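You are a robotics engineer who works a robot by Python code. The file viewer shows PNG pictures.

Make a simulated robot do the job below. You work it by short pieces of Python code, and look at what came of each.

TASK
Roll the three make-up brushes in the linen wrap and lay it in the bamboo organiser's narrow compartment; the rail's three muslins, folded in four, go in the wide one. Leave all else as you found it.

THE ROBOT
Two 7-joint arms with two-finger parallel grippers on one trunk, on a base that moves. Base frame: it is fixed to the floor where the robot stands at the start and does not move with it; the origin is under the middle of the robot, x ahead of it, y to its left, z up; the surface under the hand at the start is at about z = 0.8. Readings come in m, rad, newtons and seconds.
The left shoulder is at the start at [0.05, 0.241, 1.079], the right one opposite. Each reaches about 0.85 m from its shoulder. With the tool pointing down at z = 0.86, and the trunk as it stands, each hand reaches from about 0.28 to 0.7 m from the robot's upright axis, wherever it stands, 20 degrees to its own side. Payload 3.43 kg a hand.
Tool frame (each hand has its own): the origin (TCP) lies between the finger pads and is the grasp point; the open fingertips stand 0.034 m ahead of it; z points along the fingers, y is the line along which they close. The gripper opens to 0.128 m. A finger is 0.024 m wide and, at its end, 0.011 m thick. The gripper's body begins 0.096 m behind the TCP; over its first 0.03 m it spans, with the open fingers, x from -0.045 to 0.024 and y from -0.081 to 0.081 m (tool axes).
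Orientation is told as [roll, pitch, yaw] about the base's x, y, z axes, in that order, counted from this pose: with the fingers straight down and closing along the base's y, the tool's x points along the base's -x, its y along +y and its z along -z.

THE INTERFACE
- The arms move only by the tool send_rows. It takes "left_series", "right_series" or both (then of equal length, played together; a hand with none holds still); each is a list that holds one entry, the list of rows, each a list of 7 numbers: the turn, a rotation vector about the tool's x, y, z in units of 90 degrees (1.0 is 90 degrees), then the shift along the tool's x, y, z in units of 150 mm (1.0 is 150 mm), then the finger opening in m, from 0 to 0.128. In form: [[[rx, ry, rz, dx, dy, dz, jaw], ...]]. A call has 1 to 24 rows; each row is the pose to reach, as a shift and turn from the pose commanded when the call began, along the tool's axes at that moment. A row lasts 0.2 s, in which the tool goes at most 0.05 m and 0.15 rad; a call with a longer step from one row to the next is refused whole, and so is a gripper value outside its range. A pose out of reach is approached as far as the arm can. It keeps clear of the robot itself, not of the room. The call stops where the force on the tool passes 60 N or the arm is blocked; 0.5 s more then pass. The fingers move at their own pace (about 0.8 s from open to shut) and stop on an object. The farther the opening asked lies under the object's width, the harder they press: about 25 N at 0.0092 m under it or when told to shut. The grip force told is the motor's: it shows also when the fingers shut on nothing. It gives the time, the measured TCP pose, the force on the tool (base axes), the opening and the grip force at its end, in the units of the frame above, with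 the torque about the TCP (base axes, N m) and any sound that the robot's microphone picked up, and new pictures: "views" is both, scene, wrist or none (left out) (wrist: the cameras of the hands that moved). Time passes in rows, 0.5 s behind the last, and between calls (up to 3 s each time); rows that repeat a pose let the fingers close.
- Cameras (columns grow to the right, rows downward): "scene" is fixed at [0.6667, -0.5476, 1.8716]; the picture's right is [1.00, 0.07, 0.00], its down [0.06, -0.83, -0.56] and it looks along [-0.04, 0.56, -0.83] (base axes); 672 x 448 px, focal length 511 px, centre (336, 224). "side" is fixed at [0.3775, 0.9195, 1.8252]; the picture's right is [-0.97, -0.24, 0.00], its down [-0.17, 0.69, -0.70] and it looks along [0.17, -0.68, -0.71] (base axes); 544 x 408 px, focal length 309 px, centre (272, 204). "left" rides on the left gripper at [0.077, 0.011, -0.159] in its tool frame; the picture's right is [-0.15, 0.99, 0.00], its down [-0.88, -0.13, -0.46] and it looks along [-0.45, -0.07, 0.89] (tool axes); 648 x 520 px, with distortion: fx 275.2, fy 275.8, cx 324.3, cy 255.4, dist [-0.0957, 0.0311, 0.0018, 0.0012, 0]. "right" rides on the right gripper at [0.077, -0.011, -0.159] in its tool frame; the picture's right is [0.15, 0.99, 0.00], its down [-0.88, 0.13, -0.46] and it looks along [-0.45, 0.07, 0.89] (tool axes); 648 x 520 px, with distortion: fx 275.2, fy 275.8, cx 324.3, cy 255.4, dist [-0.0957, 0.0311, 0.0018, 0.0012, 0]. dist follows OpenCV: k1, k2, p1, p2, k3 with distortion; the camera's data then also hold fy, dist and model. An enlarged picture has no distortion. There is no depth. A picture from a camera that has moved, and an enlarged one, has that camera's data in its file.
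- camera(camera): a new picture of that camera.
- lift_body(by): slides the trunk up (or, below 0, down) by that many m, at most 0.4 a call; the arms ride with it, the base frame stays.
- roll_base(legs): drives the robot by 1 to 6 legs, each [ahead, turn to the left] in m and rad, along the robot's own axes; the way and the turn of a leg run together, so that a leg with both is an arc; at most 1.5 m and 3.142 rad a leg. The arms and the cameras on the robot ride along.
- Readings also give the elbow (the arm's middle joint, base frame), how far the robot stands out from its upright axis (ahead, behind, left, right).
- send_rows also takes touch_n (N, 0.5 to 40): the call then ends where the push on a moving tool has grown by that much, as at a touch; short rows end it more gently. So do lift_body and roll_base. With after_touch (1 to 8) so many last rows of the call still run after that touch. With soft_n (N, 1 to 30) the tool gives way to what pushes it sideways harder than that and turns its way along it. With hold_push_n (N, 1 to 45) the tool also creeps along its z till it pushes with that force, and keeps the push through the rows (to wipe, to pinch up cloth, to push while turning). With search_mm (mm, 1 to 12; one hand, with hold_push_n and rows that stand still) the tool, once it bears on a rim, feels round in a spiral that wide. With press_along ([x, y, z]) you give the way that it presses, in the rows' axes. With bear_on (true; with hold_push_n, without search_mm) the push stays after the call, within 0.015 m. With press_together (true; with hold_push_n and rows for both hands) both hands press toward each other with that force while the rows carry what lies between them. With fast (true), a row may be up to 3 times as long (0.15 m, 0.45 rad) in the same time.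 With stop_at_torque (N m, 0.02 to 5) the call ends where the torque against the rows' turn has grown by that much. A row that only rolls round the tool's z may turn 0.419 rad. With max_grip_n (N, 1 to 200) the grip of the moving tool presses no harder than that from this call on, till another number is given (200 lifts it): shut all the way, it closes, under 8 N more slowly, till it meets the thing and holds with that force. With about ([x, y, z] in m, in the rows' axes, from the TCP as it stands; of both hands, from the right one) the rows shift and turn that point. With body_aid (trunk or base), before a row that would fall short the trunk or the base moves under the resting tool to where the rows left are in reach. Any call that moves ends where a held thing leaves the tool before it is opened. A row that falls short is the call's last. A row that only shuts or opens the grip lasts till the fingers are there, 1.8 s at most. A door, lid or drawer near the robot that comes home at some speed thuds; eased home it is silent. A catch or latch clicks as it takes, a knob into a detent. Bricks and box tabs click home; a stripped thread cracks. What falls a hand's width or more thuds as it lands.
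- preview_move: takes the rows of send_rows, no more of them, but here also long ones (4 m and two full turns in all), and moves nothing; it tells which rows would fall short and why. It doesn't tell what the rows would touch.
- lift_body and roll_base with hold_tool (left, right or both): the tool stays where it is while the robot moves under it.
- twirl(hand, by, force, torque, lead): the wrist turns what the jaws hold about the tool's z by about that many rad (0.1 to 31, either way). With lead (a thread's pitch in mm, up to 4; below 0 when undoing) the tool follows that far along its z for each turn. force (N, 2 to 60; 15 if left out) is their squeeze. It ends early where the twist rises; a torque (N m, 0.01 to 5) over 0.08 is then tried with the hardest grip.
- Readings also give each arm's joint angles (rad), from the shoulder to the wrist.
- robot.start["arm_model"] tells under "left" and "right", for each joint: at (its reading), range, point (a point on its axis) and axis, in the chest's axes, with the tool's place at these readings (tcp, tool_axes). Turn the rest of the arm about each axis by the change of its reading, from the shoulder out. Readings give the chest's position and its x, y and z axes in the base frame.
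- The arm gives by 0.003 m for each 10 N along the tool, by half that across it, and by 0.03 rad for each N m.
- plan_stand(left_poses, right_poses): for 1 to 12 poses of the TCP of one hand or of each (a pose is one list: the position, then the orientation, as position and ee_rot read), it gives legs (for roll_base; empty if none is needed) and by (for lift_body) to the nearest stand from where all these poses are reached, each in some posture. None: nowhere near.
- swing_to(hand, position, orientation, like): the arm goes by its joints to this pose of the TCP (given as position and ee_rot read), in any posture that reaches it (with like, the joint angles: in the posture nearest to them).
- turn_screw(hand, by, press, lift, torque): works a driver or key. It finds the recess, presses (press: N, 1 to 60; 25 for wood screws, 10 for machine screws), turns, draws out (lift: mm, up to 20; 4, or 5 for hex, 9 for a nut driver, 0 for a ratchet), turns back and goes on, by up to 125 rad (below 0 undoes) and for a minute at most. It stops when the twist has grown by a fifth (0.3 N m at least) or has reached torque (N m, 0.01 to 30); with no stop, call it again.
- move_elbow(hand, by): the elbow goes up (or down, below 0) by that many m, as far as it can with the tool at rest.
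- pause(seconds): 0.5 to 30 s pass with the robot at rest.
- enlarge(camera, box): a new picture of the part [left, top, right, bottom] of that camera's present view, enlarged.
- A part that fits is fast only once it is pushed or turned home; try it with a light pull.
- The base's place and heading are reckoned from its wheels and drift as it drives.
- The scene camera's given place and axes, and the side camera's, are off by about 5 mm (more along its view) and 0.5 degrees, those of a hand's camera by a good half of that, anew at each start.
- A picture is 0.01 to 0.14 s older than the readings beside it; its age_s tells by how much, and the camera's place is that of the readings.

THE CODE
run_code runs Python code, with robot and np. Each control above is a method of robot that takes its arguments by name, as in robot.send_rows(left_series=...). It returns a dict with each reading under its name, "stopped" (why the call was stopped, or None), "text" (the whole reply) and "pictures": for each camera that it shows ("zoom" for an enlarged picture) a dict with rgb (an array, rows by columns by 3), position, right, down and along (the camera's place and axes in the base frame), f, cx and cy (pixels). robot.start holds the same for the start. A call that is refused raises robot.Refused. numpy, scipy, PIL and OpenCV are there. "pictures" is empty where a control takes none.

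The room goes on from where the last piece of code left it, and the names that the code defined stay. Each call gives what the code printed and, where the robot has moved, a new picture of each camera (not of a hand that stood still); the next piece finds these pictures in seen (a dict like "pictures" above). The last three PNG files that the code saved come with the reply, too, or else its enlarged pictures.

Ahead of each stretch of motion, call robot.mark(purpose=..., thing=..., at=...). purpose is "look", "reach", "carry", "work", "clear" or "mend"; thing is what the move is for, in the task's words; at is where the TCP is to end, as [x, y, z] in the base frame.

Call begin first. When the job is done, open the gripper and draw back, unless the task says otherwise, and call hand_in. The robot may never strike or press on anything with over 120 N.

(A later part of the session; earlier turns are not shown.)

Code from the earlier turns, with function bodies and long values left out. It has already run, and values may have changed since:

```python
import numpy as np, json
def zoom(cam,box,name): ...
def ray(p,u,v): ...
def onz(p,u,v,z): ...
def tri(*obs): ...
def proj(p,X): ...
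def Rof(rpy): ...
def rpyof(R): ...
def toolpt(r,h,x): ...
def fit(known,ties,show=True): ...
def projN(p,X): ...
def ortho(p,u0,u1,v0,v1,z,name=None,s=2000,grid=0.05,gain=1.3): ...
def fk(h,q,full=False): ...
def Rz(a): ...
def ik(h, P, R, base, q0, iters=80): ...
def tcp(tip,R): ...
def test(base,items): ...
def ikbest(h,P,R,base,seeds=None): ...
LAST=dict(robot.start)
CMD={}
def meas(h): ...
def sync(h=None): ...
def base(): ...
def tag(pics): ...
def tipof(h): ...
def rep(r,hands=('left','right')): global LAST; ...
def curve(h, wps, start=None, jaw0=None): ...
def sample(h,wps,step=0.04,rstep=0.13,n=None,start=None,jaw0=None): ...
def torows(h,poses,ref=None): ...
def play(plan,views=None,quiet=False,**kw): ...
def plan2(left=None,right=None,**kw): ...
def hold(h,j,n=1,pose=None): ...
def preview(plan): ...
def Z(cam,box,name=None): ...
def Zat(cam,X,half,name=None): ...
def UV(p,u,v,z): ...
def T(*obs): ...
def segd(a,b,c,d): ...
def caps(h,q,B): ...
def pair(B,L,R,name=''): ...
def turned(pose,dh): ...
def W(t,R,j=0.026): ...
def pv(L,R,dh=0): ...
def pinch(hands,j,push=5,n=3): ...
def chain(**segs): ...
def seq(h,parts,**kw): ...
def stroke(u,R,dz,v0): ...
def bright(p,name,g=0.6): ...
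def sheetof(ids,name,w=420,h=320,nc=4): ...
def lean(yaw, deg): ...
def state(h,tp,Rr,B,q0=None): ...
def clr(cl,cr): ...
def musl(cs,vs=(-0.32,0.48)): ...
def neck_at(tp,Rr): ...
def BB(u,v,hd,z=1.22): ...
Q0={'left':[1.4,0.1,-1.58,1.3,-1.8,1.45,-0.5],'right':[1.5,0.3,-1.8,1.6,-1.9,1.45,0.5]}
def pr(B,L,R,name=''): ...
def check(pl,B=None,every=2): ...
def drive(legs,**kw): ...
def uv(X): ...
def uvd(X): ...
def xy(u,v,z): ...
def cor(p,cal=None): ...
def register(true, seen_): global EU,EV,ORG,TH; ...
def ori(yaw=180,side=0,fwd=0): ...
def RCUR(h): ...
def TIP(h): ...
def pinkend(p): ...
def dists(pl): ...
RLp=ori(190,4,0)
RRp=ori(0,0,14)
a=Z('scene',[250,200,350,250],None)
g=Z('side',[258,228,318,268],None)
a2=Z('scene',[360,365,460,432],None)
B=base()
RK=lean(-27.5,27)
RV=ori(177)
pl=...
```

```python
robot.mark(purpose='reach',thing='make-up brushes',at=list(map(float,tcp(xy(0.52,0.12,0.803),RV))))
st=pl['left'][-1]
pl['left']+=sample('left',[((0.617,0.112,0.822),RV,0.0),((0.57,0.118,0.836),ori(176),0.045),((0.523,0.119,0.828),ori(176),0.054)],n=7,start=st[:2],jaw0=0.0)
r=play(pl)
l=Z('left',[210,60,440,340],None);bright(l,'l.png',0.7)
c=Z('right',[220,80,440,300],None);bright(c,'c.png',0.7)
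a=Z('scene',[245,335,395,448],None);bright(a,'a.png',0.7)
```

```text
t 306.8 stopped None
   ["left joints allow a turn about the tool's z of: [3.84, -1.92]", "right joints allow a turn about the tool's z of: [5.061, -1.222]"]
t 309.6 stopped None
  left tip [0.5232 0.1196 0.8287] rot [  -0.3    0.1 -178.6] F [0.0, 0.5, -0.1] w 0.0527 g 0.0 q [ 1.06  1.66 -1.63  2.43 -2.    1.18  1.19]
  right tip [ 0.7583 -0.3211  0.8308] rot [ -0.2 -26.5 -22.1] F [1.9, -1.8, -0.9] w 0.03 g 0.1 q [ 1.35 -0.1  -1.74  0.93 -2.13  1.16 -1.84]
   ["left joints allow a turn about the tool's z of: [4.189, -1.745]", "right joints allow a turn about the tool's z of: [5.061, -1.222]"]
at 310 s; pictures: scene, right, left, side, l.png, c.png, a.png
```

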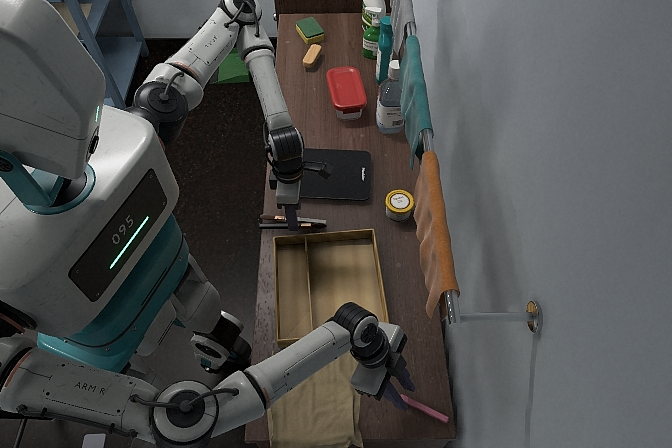

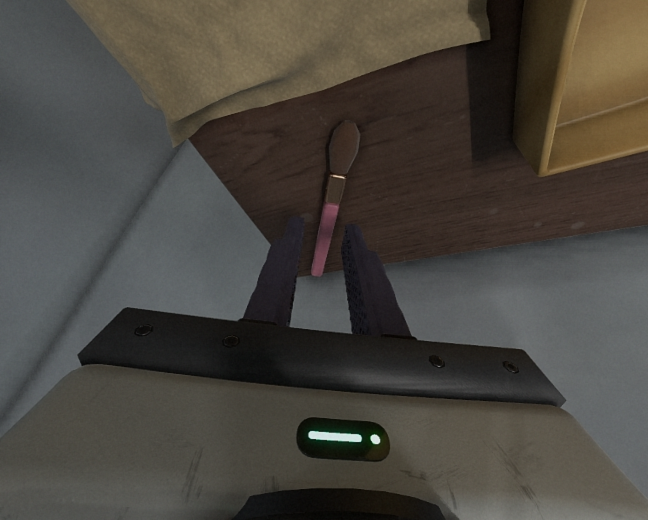

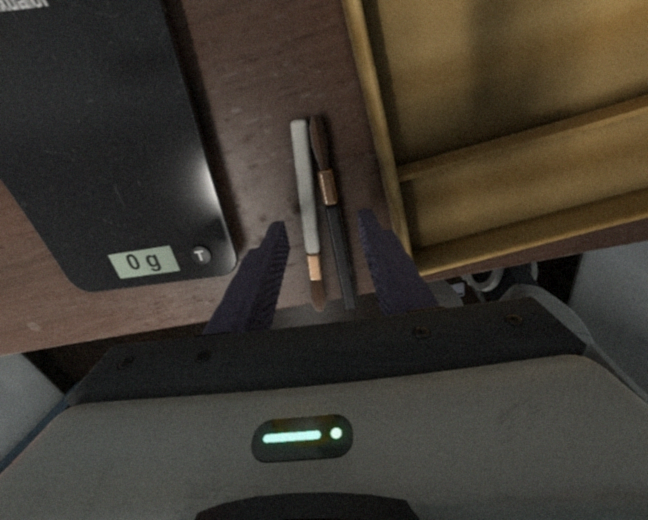

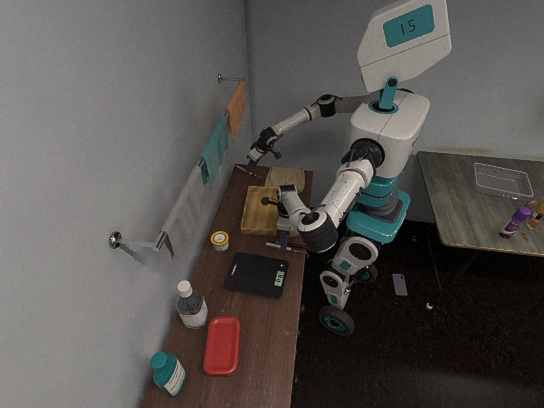

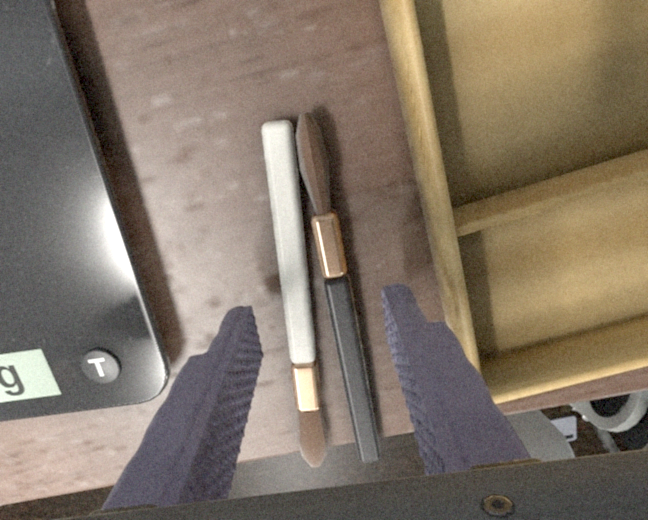

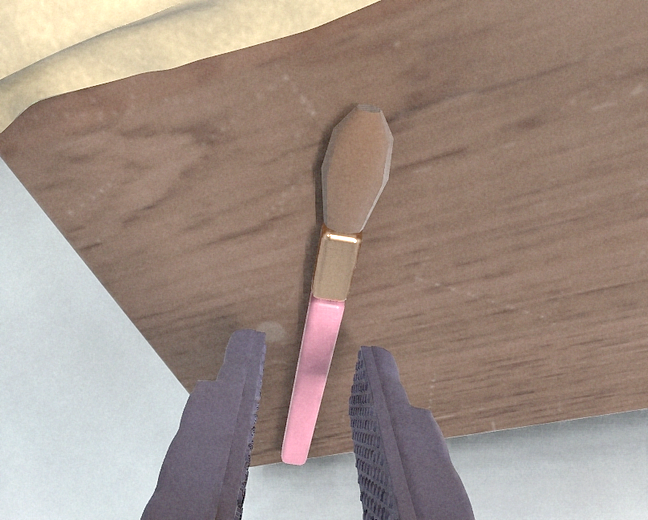

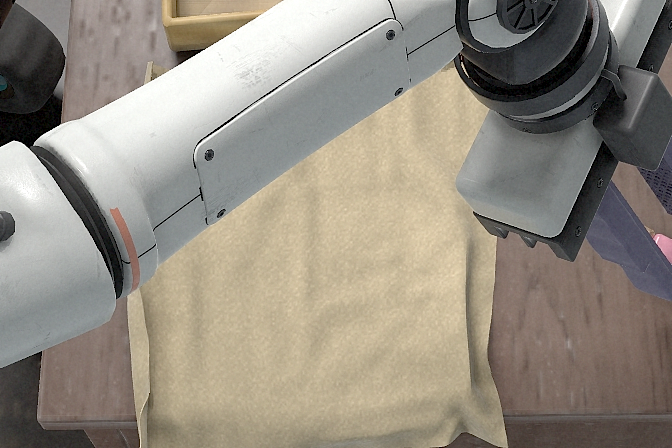

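```python
sync()
print(TIP('left'),TIP('right'))
import inspect
from PIL import Image
ps=robot.camera(camera='scene')['pictures']['scene']; Image.fromarray(ps['rgb']).save('s.png')
pl=robot.camera(camera='left')['pictures']['left']; Image.fromarray(pl['rgb']).save('l.png')
prr=robot.camera(camera='right')['pictures']['right']; Image.fromarray(prr['rgb']).save('r.png')
```

```text
[0.5232 0.1196 0.8287] [ 0.7583 -0.3211  0.8308]
at 310 s; pictures: s.png, l.png, r.png
```

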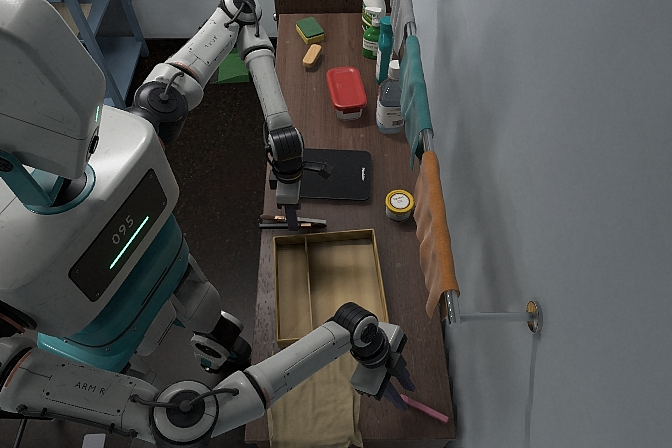

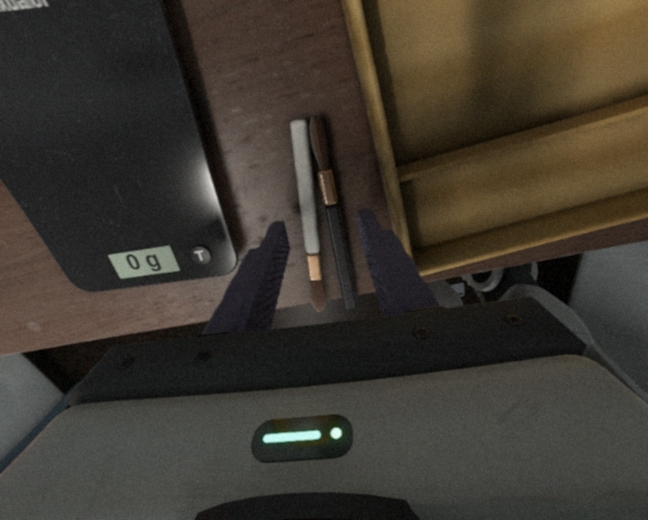

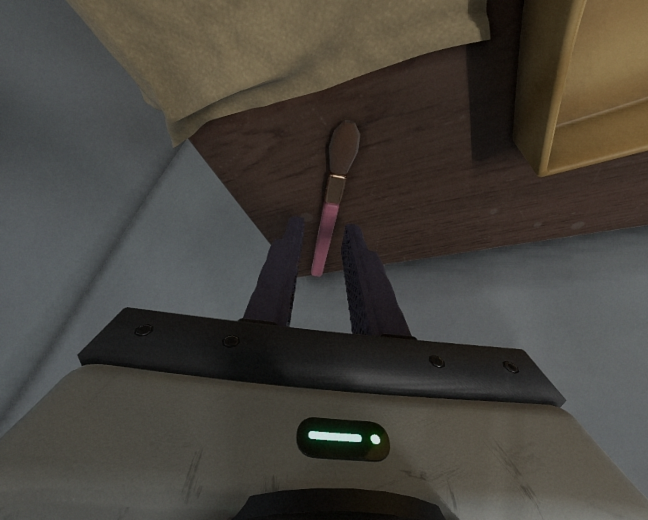

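```python
pl['cam']='left';prr['cam']='right';ps['cam']='scene'
a=ortho(pl,0.42,0.63,0.05,0.2,0.811,s=3500,grid=0.02)
b=ortho(prr,0.64,0.86,-0.42,-0.19,0.808,s=3340,grid=0.02)
H=min(a.shape[0],b.shape[0])
Image.fromarray(np.hstack([a[:H],b[:H]])).save('a.png')
p=Z('scene',[240,320,400,448]);ortho(p,0.42,0.72,-0.43,-0.17,0.802,'b.png',s=2600,grid=0.02)
p=Z('side',[300,130,420,220],'c.png')
```

```text
at 310 s; pictures: a.png, b.png, c.png
```

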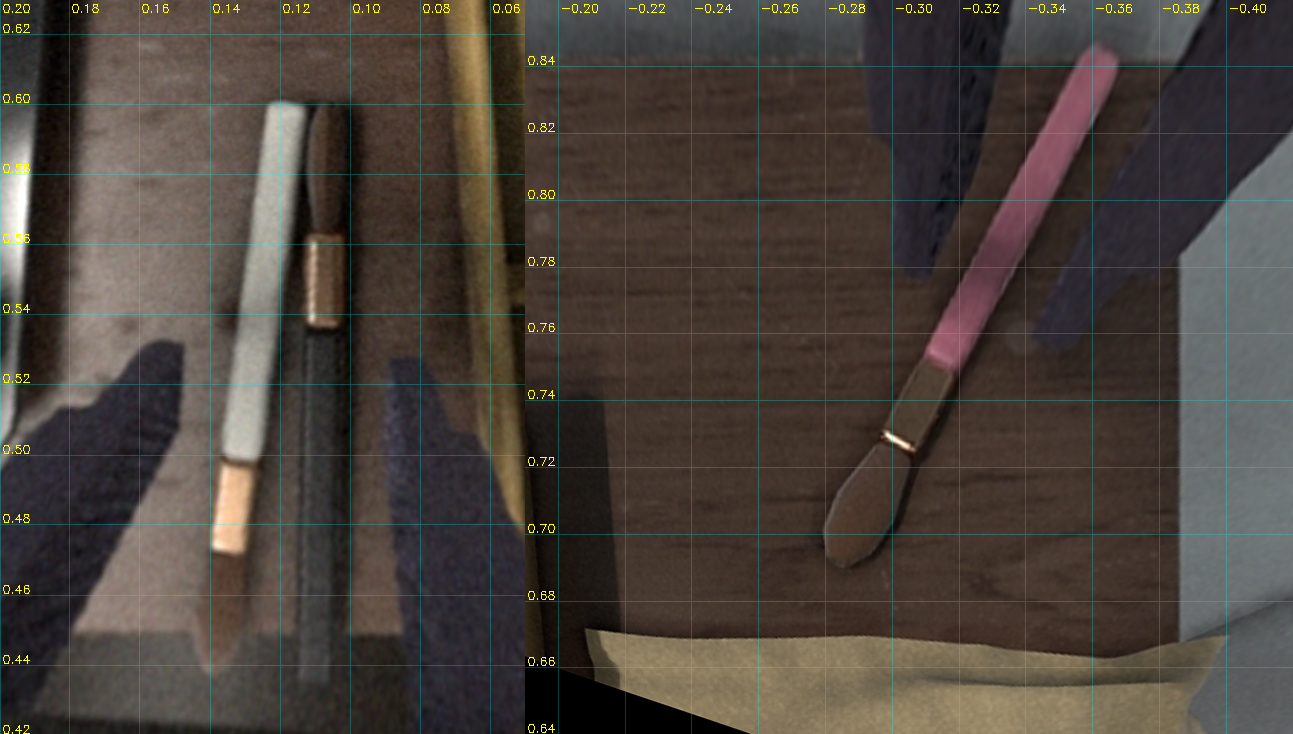

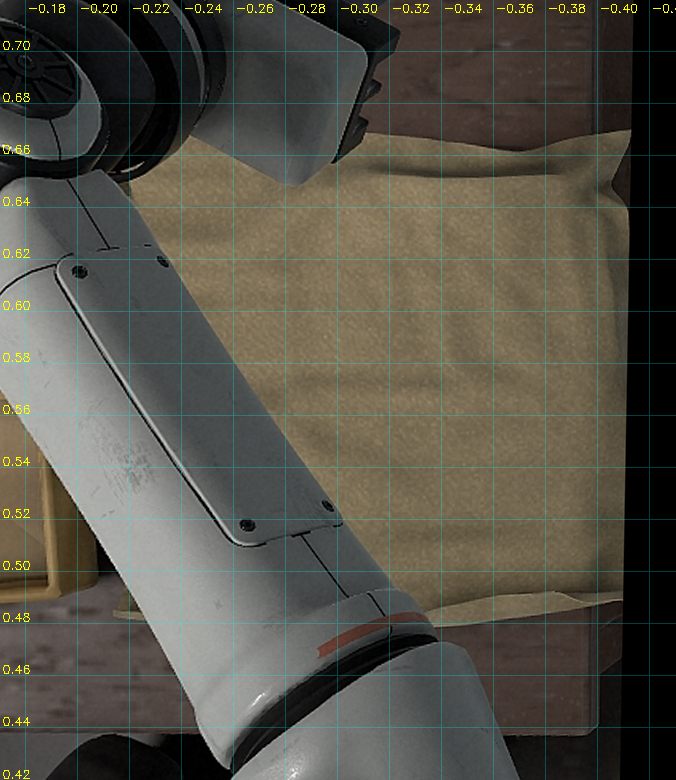

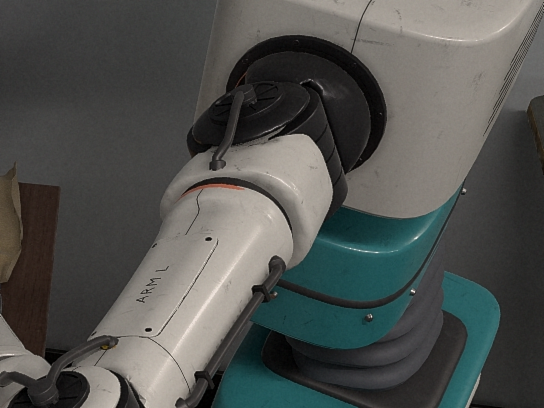

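```python
RK=lean(-27.5,27)
g=dict(left=sample('left',[((0.518,0.1195,0.8032),ori(176),0.05)],n=3),right=sample('right',[((0.772,-0.3273,0.8075),RK,0.03)],n=3))
check(g)
stL=g['left'][-1][:2];stR=g['right'][-1][:2]
RPK=ori(-90,27,0)
cl=sample('left',[((0.518,0.118,0.85),ori(176),0),((0.52,0.05,0.885),ori(160),0),((0.535,-0.15,0.885),ori(110),0),((0.5405,-0.29,0.85),ori(90),0),((0.5405,-0.307,0.812),ori(90),0)],start=stL,jaw0=0)
print(len(cl))
for tgt in [(0.62,-0.55,0.87),(0.60,-0.58,0.87),(0.66,-0.55,0.87)]:
    cr=sample('right',[((0.768,-0.33,0.845),RK,0),((0.72,-0.44,0.87),lean(-55,22),0),(tgt,ori(-90,10,0),0)],start=stR,jaw0=0,n=14)
    check(dict(left=g['left']+cl,right=g['right']+cr))
```

```text
N 3 clr 0.275 musl 0.165 0.072 err 0.000 0.000 margin 0.10 0.24 {'left': [0.44, 1.62, -1.12, 2.39, -2.08, 1.09, 1.24], 'right': [1.33, -0.16, -1.82, 0.79, -2.06, 1.06, -1.89]}
16
N 19 clr 0.053 musl 0.065 0.035 err 0.005 0.000 margin 0.02 0.24 {'left': [1.38, 0.11, -1.77, 1.48, -1.74, 1.33, 0.24], 'right': [1.51, 0.45, -1.75, 1.18, -1.71, 1.42, -1.21]}
N 19 clr 0.055 musl 0.065 0.035 err 0.005 0.000 margin 0.02 0.24 {'left': [1.38, 0.11, -1.77, 1.48, -1.74, 1.33, 0.24], 'right': [1.5, 0.55, -1.74, 1.24, -1.73, 1.42, -1.25]}
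N 19 clr 0.088 musl 0.065 0.035 err 0.005 0.000 margin 0.02 0.24 {'left': [1.38, 0.11, -1.77, 1.48, -1.74, 1.33, 0.24], 'right': [1.49, 0.3, -1.72, 0.89, -1.7, 1.42, -1.34]}
at 310 s; pictures: none, as the robot has not moved
```

```python
robot.mark(purpose='reach',thing='make-up brushes',at=list(tcp(xy(0.518,0.1195,0.8032),ori(176))))
r=play({h:g[h]+hold(h,0.0,5,g[h][-1][:2]) for h in g},max_grip_n=14)
wl,wr=LAST['left_gripper_width'],LAST['right_gripper_width']
if r['stopped'] is None and 0.017<wl<0.027 and 0.007<wr<0.014:
    cl=sample('left',[((0.524,0.116,0.85),ori(176),0),((0.54,0.05,0.882),ori(158),0),((0.545,-0.15,0.882),ori(110),0),((0.5405,-0.29,0.85),ori(90),0),((0.5405,-0.307,0.825),ori(90),0)],n=17)
    cr=sample('right',[((0.768,-0.33,0.845),RK,0),((0.72,-0.44,0.865),lean(-55,22),0),((0.64,-0.55,0.87),ori(-90,12,0),0)],n=13)
    pl_=dict(left=cl,right=cr);check(pl_)
    robot.mark(purpose='carry',thing='make-up brushes',at=list(cl[-1][0]))
    r=play(pl_)
```

```text
t 316.9 stopped None
  left tip [0.5179 0.1197 0.803 ] rot [   0.1   -0.5 -178.6] F [-0.6, -0.4, 0.8] w 0.0238 g 14.5 q [ 1.01  1.62 -1.67  2.38 -2.06  1.12  1.21]
  right tip [ 0.7722 -0.3274  0.8079] rot [  0.1 -26.9 -22.3] F [2.0, -1.5, -0.7] w 0.011 g 11.9 q [ 1.3  -0.16 -1.75  0.78 -2.13  1.09 -1.91]
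   ['left_mean force: [-0.61, -0.38, 0.83]', 'right_mean force: [1.98, -1.51, -0.72]', "left joints allow a turn about the tool's z of: [4.189, -1.745]", "right joints allow a turn about the tool's z of: [5.061, -1.047]"]
N 17 clr 0.063 musl 0.065 0.036 err 0.000 0.000 margin 0.05 0.27 {'left': [1.41, 0.11, -1.77, 1.5, -1.72, 1.34, 0.24], 'right': [1.5, 0.37, -1.75, 1.06, -1.73, 1.43, -1.24]}
t 321.0 stopped None
  left tip [ 0.5403 -0.3076  0.8252] rot [ 0.2  0.  95.1] F [-0.1, 1.0, -0.1] w 0.0238 g 14.8 q [ 1.3   0.13 -1.64  1.49 -1.83  1.45  0.22]
  right tip [ 0.6403 -0.5495  0.8698] rot [  0.1 -11.9 -84.3] F [2.1, -0.8, -1.7] w 0.011 g 12.2 q [ 1.39  0.37 -1.53  1.06 -1.9   1.52 -1.27]
   ["left joints allow a turn about the tool's z of: [3.142, -3.142]", "right joints allow a turn about the tool's z of: [4.363, -1.745]"]
at 321 s; pictures: scene, right, left, side
```

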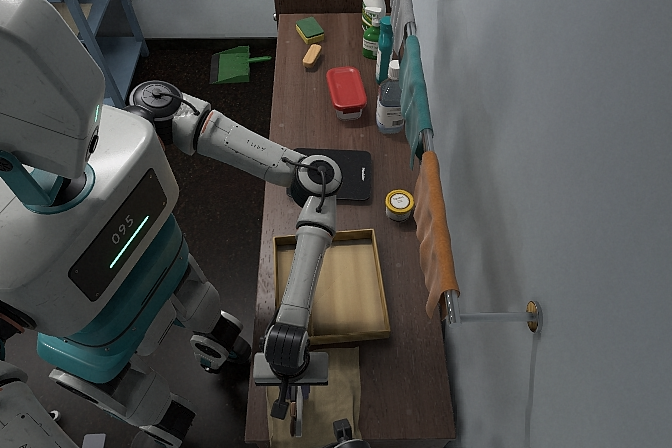

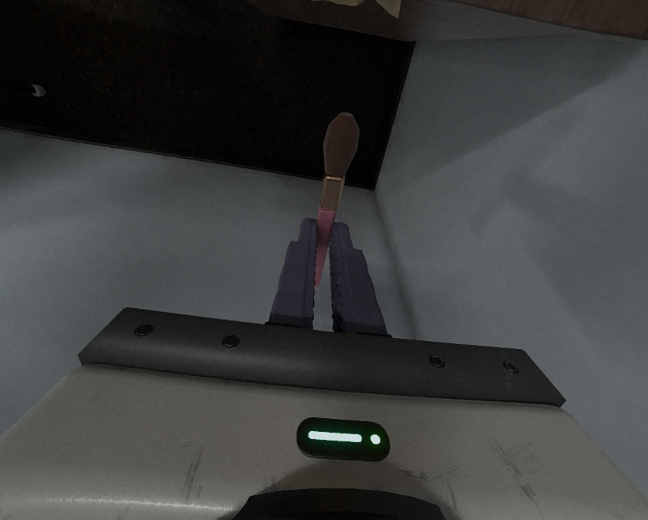

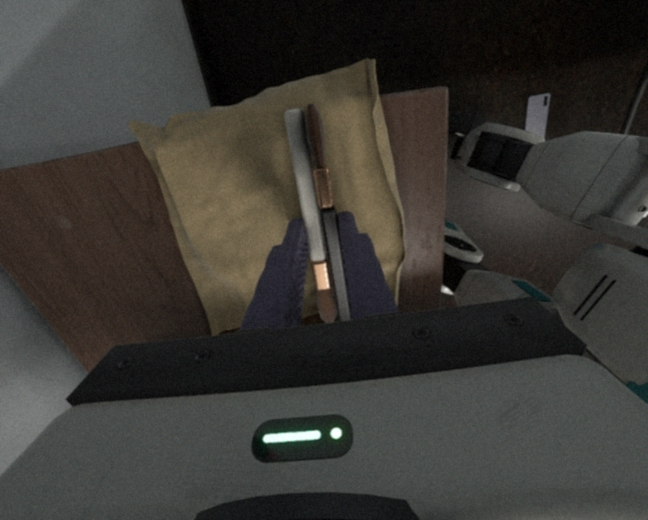

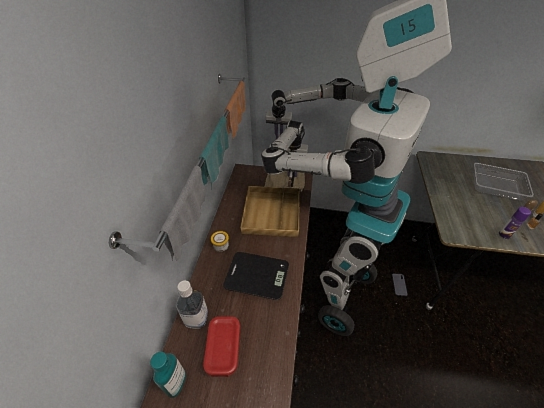

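```python
p=robot.camera(camera='left')['pictures']['left'];p['cam']='left'
a=ortho(p,0.45,0.70,-0.43,-0.17,0.802,s=2600,grid=0.02)
b=ortho(p,0.45,0.70,-0.43,-0.17,0.831,s=2600,grid=0.02)
Image.fromarray(np.hstack([a,b])).save('a.png')
p=Z('scene',[240,320,400,448]);ortho(p,0.42,0.72,-0.43,-0.17,0.802,'b.png',s=2600,grid=0.02)
```

```text
at 325 s; pictures: a.png, b.png
```

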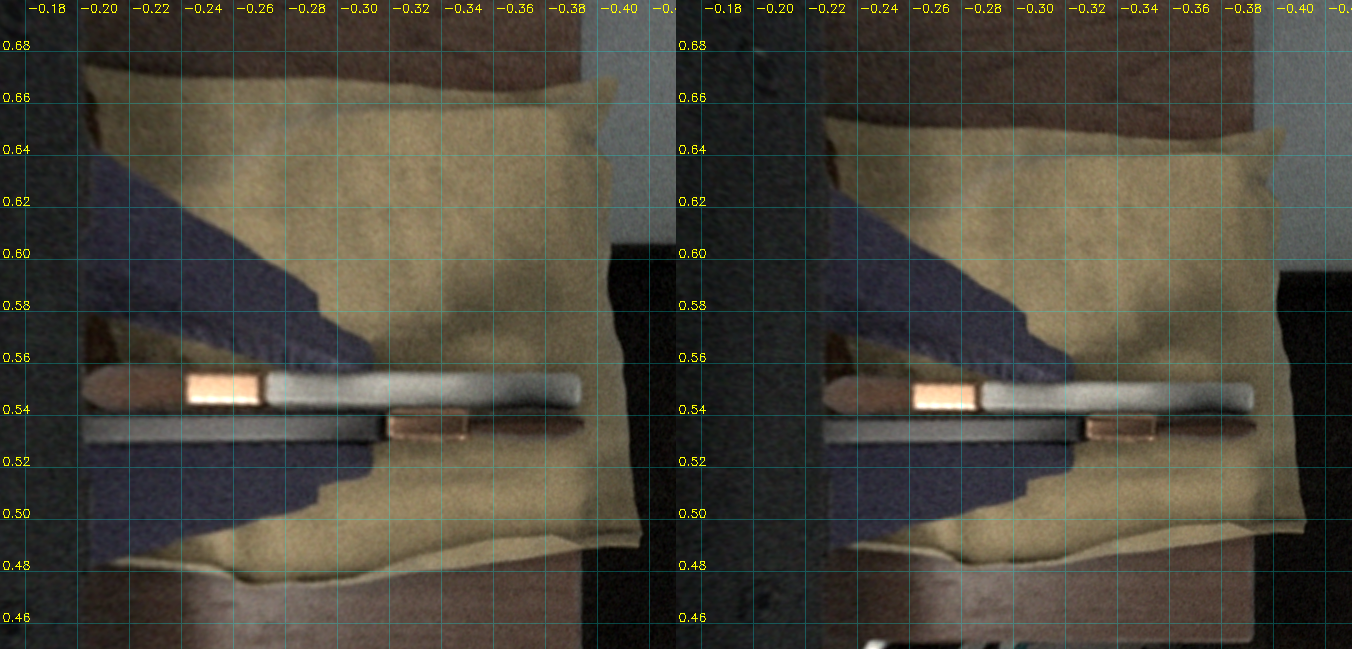

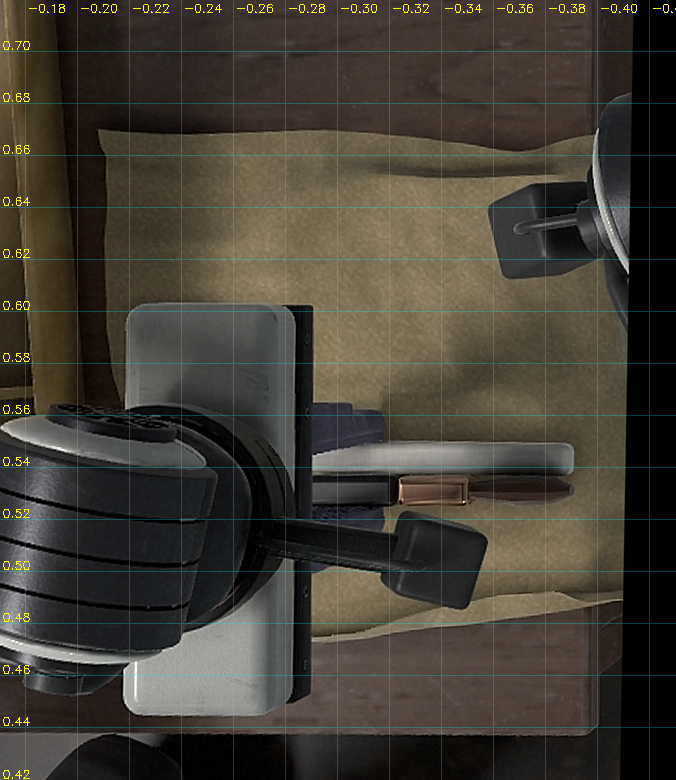

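```python
d=sample('left',[((0.5405,-0.309,0.8052),ori(90),0)],n=3)
stL=d[-1][:2]
d=d+hold('left',0.034,3,stL)
up=sample('left',[((0.5405,-0.305,0.84),ori(90),0.034),((0.53,-0.2,0.875),ori(90,8,0),0.03),((0.515,-0.06,0.885),ori(90,14,0),0.026)],start=stL,jaw0=0.034,n=10)
cr=sample('right',[((0.59,-0.43,0.865),ori(-90,20,0),0),((0.546,-0.318,0.838),RPK,0)],n=10)
pl_=dict(left=up,right=hold('right',0,4)+cr)
check(dict(left=d+up,right=hold('right',0,len(d)+4)+cr))
```

```text
N 20 clr 0.036 musl 0.069 0.100 err 0.000 0.000 margin 0.04 0.32 {'left': [1.07, 1.22, -1.37, 2.48, -1.9, 1.29, 0.07], 'right': [1.53, -0.08, -1.99, 1.47, -1.75, 1.59, -0.38]}
at 325 s; pictures: none, as the robot has not moved
```

```python
up=sample('left',[((0.5405,-0.305,0.84),ori(90),0.034),((0.54,-0.2,0.875),ori(90,8,0),0.03),((0.545,-0.06,0.88),ori(90,14,0),0.026)],start=stL,jaw0=0.034,n=10)
robot.mark(purpose='carry',thing='make-up brushes',at=list(stL[0]))
r=play(dict(left=d))
pl_=dict(left=up,right=hold('right',0,4)+cr);check(pl_)
robot.mark(purpose='carry',thing='pink make-up brush',at=list(cr[-1][0]))
r=play(pl_)
p=robot.camera(camera='right')['pictures']['right'];p['cam']='right'
a=ortho(p,0.45,0.70,-0.43,-0.17,0.812,s=2600,grid=0.02)
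b=ortho(p,0.45,0.70,-0.43,-0.17,0.841,s=2600,grid=0.02)
Image.fromarray(np.hstack([a,b])).save('a.png')
```

```text
t 327.2 stopped None
  left tip [ 0.5395 -0.3094  0.806 ] rot [ 0.2  0.  95.2] F [0.6, -0.8, 0.3] w 0.0338 g 0.0 q [ 1.27  0.11 -1.66  1.46 -1.86  1.42  0.21]
   ['left_mean force: [0.54, -0.73, 0.29]', 'right_mean force: [1.83, -0.76, -2.22]', "left joints allow a turn about the tool's z of: [3.142, -3.316]"]
N 14 clr 0.030 musl 0.069 0.100 err 0.000 0.000 margin 0.14 0.32 {'left': [1.09, 1.22, -1.37, 2.37, -1.86, 1.27, -0.03], 'right': [1.53, -0.08, -1.99, 1.47, -1.75, 1.59, -0.38]}
t 330.5 stopped None
  left tip [ 0.5449 -0.06    0.8807] rot [ 0.4 14.1 95.4] F [1.0, 0.0, -0.4] w 0.0278 g 0.0 q [ 1.26  1.23 -1.56  2.37 -1.83  1.21 -0.02]
  right tip [ 0.5464 -0.318   0.8376] rot [  0.1 -26.9 -84.5] F [3.3, -0.4, -1.8] w 0.011 g 12.2 q [ 1.37 -0.03 -1.81  1.47 -1.94  1.75 -0.43]
   ["left joints allow a turn about the tool's z of: [2.967, -2.967]", "right joints allow a turn about the tool's z of: [3.491, -2.618]"]
at 330 s; pictures: scene, right, left, side, a.png
```

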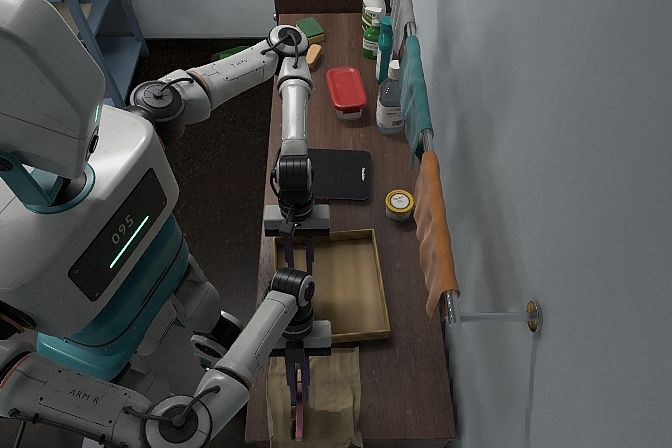

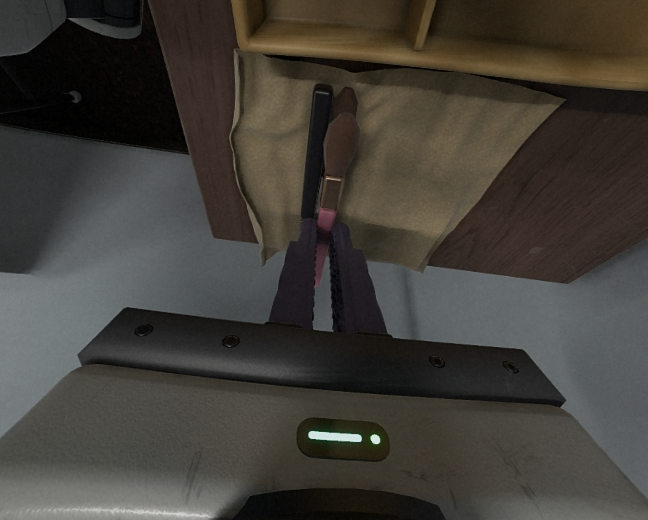

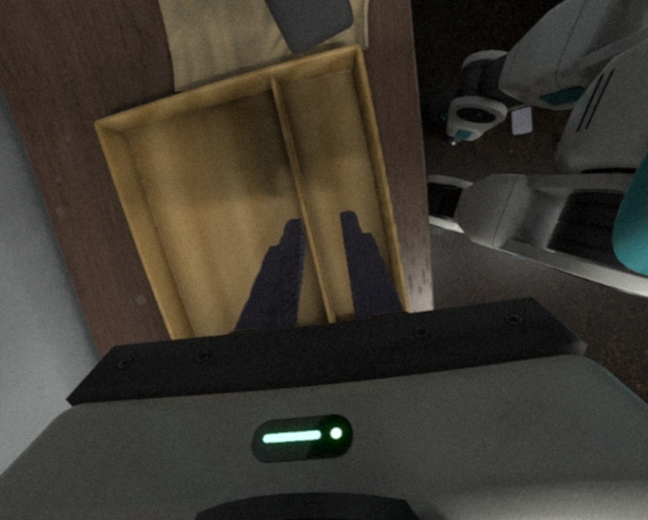

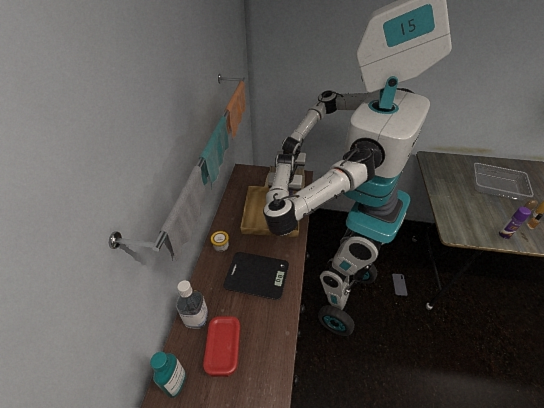

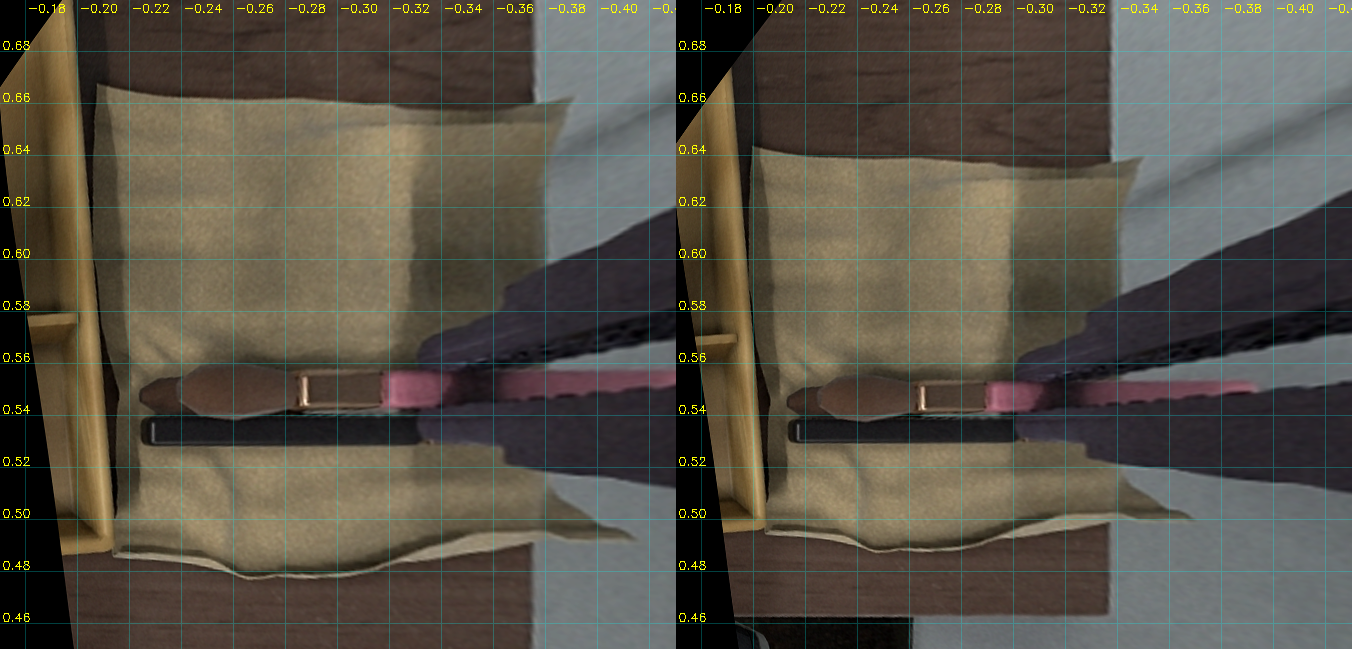

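```python
d=sample('right',[((0.5448,-0.318,0.8235),RPK,0)],n=3);stR=d[-1][:2]
d=d+hold('right',0.022,3,stR)
RLa=ori(90,14,0);RRa=ori(-90,-14,0)
ur=sample('right',[((0.5448,-0.316,0.85),ori(-90,24,0),0.022),((0.52,-0.36,0.862),ori(-90,2,0),0.026),((0.492,-0.378,0.838),RRa,0.026)],start=stR,jaw0=0.022,n=10)
ul=sample('left',[((0.51,-0.2,0.872),RLa,0.026),((0.486,-0.24,0.842),RLa,0.026)],n=9)
pl_=dict(right=ur,left=hold('left',0.026,5)+ul)
check(dict(right=d+ur,left=hold('left',0.026,5+len(d))+ul),every=1)
```

```text
N 20 clr 0.028 musl 0.075 0.147 err 0.000 0.000 margin 0.14 0.32 {'left': [1.31, 0.49, -1.72, 2.1, -2.03, 1.24, 0.5], 'right': [1.27, 0.73, -1.58, 1.84, -1.65, 1.27, -0.88]}
at 330 s; pictures: none, as the robot has not moved
```

```python
robot.mark(purpose='carry',thing='pink make-up brush',at=list(stR[0]))
r=play(dict(right=d))
robot.mark(purpose='reach',thing='linen wrap',at=list(ur[-1][0]))
r=play(pl_)
pR=robot.camera(camera='right')['pictures']['right'];pR['cam']='right'
pL=robot.camera(camera='left')['pictures']['left'];pL['cam']='left'
zr=Z('right',[240,60,440,300],'zr.png');zl=Z('left',[220,60,420,300],'zl.png')
p=Z('scene',[240,320,400,448],'zs.png')
```

```text
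t 332.1 stopped None
  right tip [ 0.5456 -0.3182  0.8237] rot [  0.  -26.8 -84.4] F [2.4, 0.7, -0.7] w 0.0221 g 0.0 q [ 1.35 -0.03 -1.83  1.44 -1.96  1.73 -0.43]
   ['left_mean force: [1.05, 0.03, -0.45]', 'right_mean force: [2.4, 0.72, -0.68]', "right joints allow a turn about the tool's z of: [3.491, -2.618]"]
t 335.3 stopped None
  right tip [ 0.4925 -0.3774  0.8375] rot [  0.4  14.1 -84.5] F [0.6, -1.3, -0.9] w 0.0251 g 0.1 q [ 1.23  0.73 -1.53  1.84 -1.68  1.29 -0.88]
  left tip [ 0.4854 -0.2403  0.8424] rot [ 0.4 14.  95.4] F [-0.4, -1.1, 1.4] w 0.0278 g 0.1 q [ 1.21  0.5  -1.62  2.1  -2.05  1.32  0.45]
   ["left joints allow a turn about the tool's z of: [4.014, -3.142]", "right joints allow a turn about the tool's z of: [3.84, -2.094]"]
at 335 s; pictures: scene, right, left, side, zr.png, zl.png, zs.png
```

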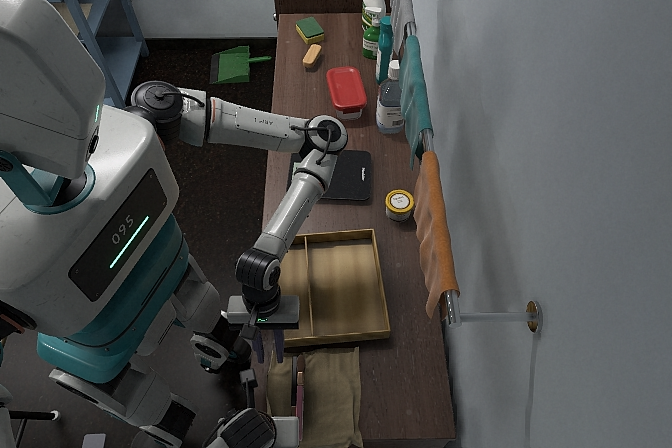

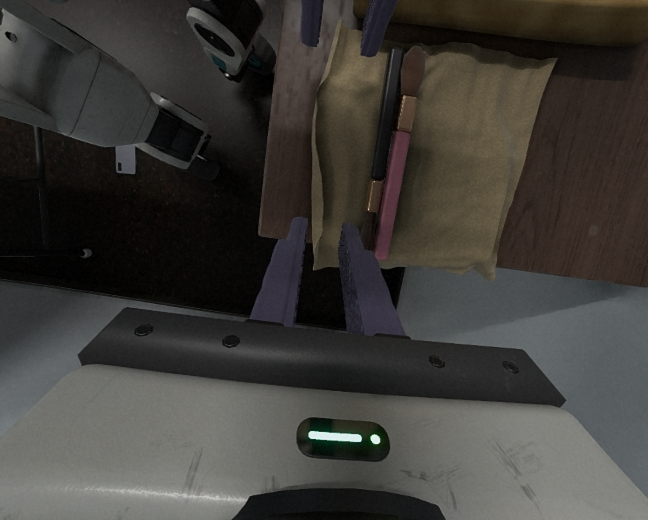

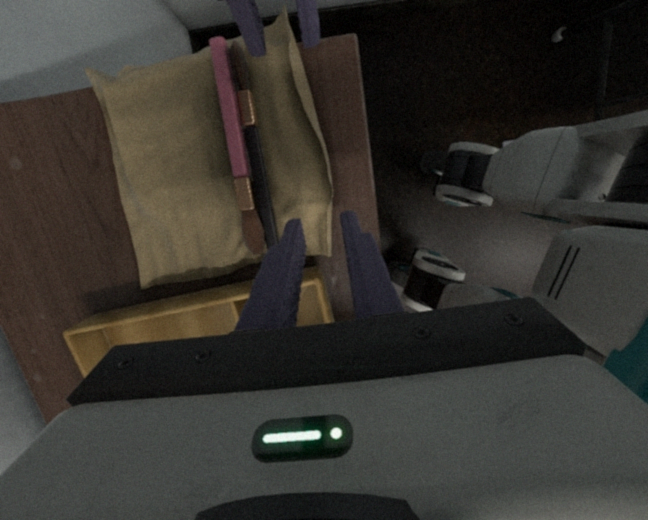

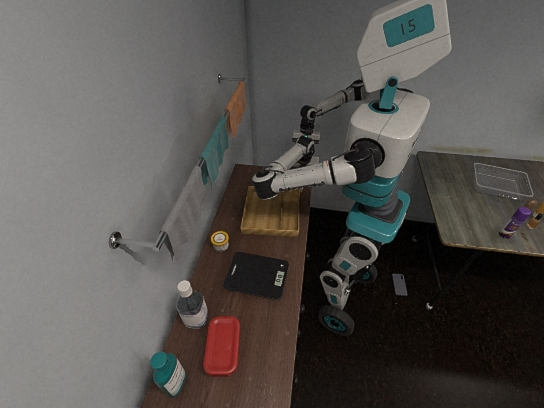

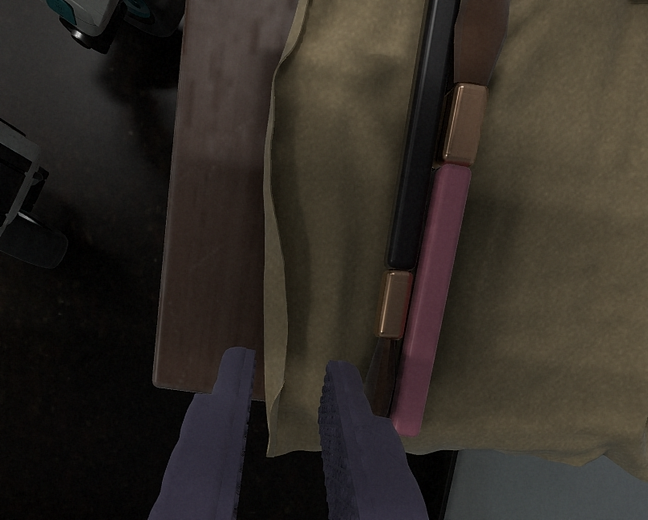

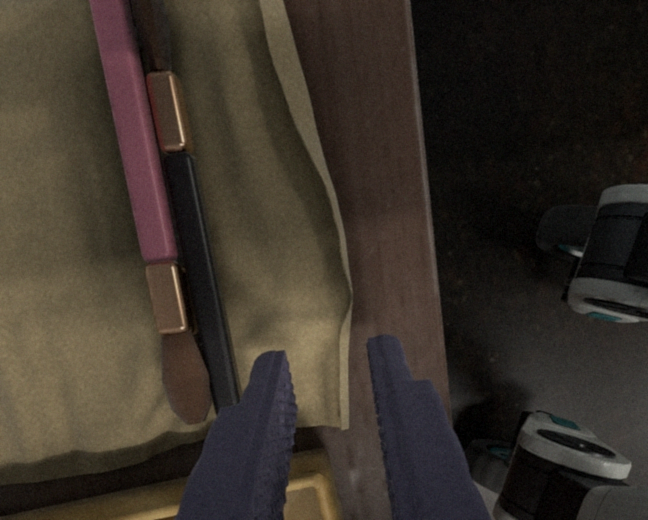

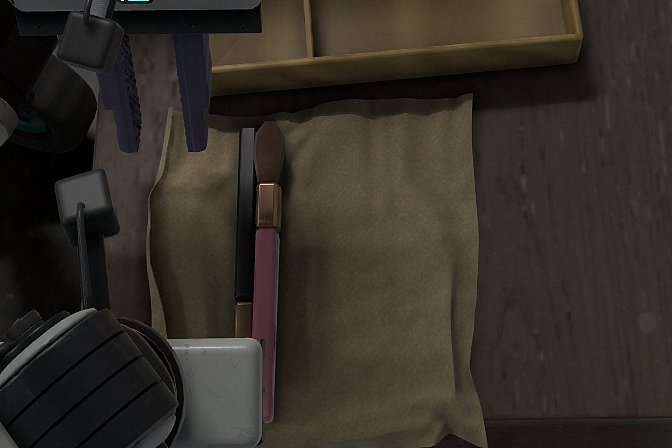

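```python
zl2=Z('left',[230,0,370,140]);bright(zl2,'a.png',0.6)
zr2=Z('right',[290,0,430,140]);bright(zr2,'b.png',0.6)
print('corner R',T((zr,268,456),(pL,284,7)))
print('corner L',T((zl,348,429),(pR,341,28)))
for nm,px in (('R base',(265,330)),('R base2',(265,280))): print(nm,UV(zr,*px,0.803))
for nm,px in (('R edge',(288,330)),('R edge2',(283,385))): print(nm,UV(zr,*px,0.814))
for nm,px in (('L out',(349,380)),('L in',(339,380)),('L mid',(352,290))): print(nm,UV(zl,*px,0.803),UV(zl,*px,0.815))
print('pink end',T((zr,410,428),(pL,217,40)))
```

```text
corner R (array([ 0.4916, -0.4143,  0.8066]), [0.0002, 0.0002])
corner L (array([ 0.4857, -0.2074,  0.7883]), [0.0016, 0.0016])
R base [ 0.4833 -0.3611  0.803 ]
R base2 [ 0.4807 -0.341   0.803 ]
R edge [ 0.4922 -0.3592  0.814 ]
R edge2 [ 0.4932 -0.3815  0.814 ]
L out [ 0.4801 -0.2321  0.803 ] [ 0.4798 -0.2339  0.815 ]
L in [ 0.4844 -0.2327  0.803 ] [ 0.4839 -0.2345  0.815 ]
L mid [ 0.4737 -0.2691  0.803 ] [ 0.4737 -0.269   0.815 ]
pink end (array([ 0.5444, -0.3905,  0.8247]), [0.0011, 0.0011])
at 335 s; pictures: a.png, b.png
```

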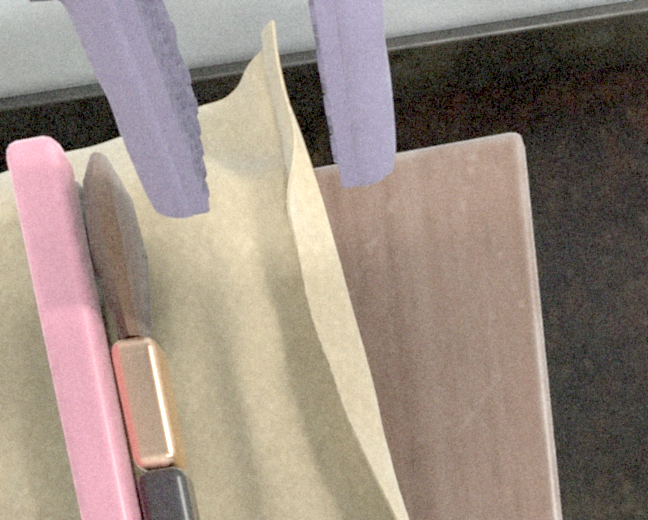

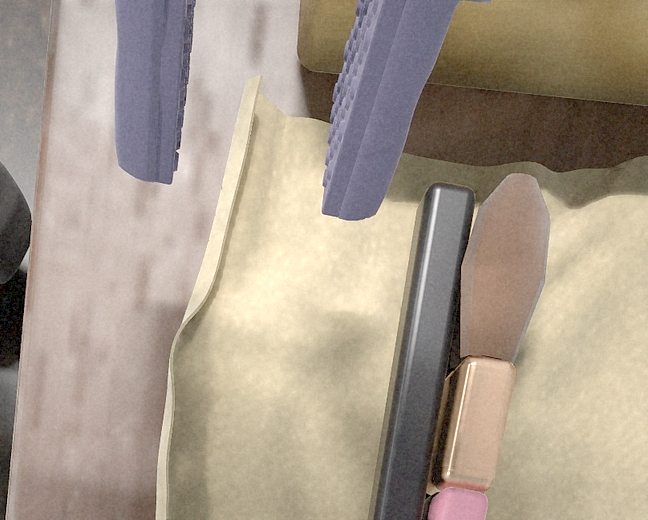

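```python
gl=sample('left',[((0.484,-0.24,0.805),RLa,0.026)],n=4);gr=sample('right',[((0.4895,-0.378,0.805),RRa,0.026)],n=4)
robot.mark(purpose='reach',thing='linen wrap',at=list(gr[-1][0]))
r=play(dict(left=gl+hold('left',0,3,gl[-1][:2]),right=gr+hold('right',0,3,gr[-1][:2])),max_grip_n=200)
al=sample('left',[((0.494,-0.24,0.830),RLa,0),((0.520,-0.24,0.847),RLa,0),((0.546,-0.24,0.843),RLa,0),((0.557,-0.24,0.8335),RLa,0)],n=8)
ar=sample('right',[((0.498,-0.378,0.829),RRa,0),((0.521,-0.378,0.844),RRa,0),((0.544,-0.378,0.841),RRa,0),((0.553,-0.378,0.8335),RRa,0)],n=8)
if r['stopped'] is None and LAST['left_gripper_width']>0.0008 and LAST['right_gripper_width']>0.0008:
    robot.mark(purpose='work',thing='linen wrap',at=list(ar[-1][0]))
    r=play(dict(left=al,right=ar))
zr=Z('right',[230,60,450,280],'zr.png');zl=Z('left',[210,60,430,280],'zl.png')
p=Z('scene',[240,320,400,448],'zs.png')
```

```text
t 337.6 stopped None
  left tip [ 0.4831 -0.2399  0.8053] rot [ 0.4 14.1 95.4] F [1.6, -0.7, 1.6] w 0.0016 g 25.4 q [ 1.16  0.5  -1.68  2.05 -2.14  1.25  0.45]
  right tip [ 0.4902 -0.3774  0.8043] rot [  0.4  14.1 -84.5] F [0.9, -1.6, -0.2] w 0.0016 g 25.0 q [ 1.17  0.72 -1.56  1.8  -1.73  1.24 -0.91]
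   ['left_mean force: [1.71, -0.66, 1.62]', 'right_mean force: [0.93, -1.59, -0.18]', "left joints allow a turn about the tool's z of: [4.014, -3.316]", "right joints allow a turn about the tool's z of: [4.014, -2.094]"]
t 339.7 stopped None
  left tip [ 0.5565 -0.2404  0.8338] rot [ 0.4 14.1 95.4] F [-0.4, 0.0, 0.6] w 0.0016 g 25.0 q [ 1.23  0.56 -1.59  1.92 -1.95  1.24  0.21]
  right tip [ 0.5531 -0.3774  0.8332] rot [  0.4  14.1 -84.5] F [1.4, -0.8, -0.9] w 0.0016 g 25.4 q [ 1.24  0.57 -1.51  1.57 -1.64  1.31 -1.  ]
   ["left joints allow a turn about the tool's z of: [3.316, -3.491]", "right joints allow a turn about the tool's z of: [4.014, -1.92]"]
at 340 s; pictures: scene, right, left, side, zr.png, zl.png, zs.png
```

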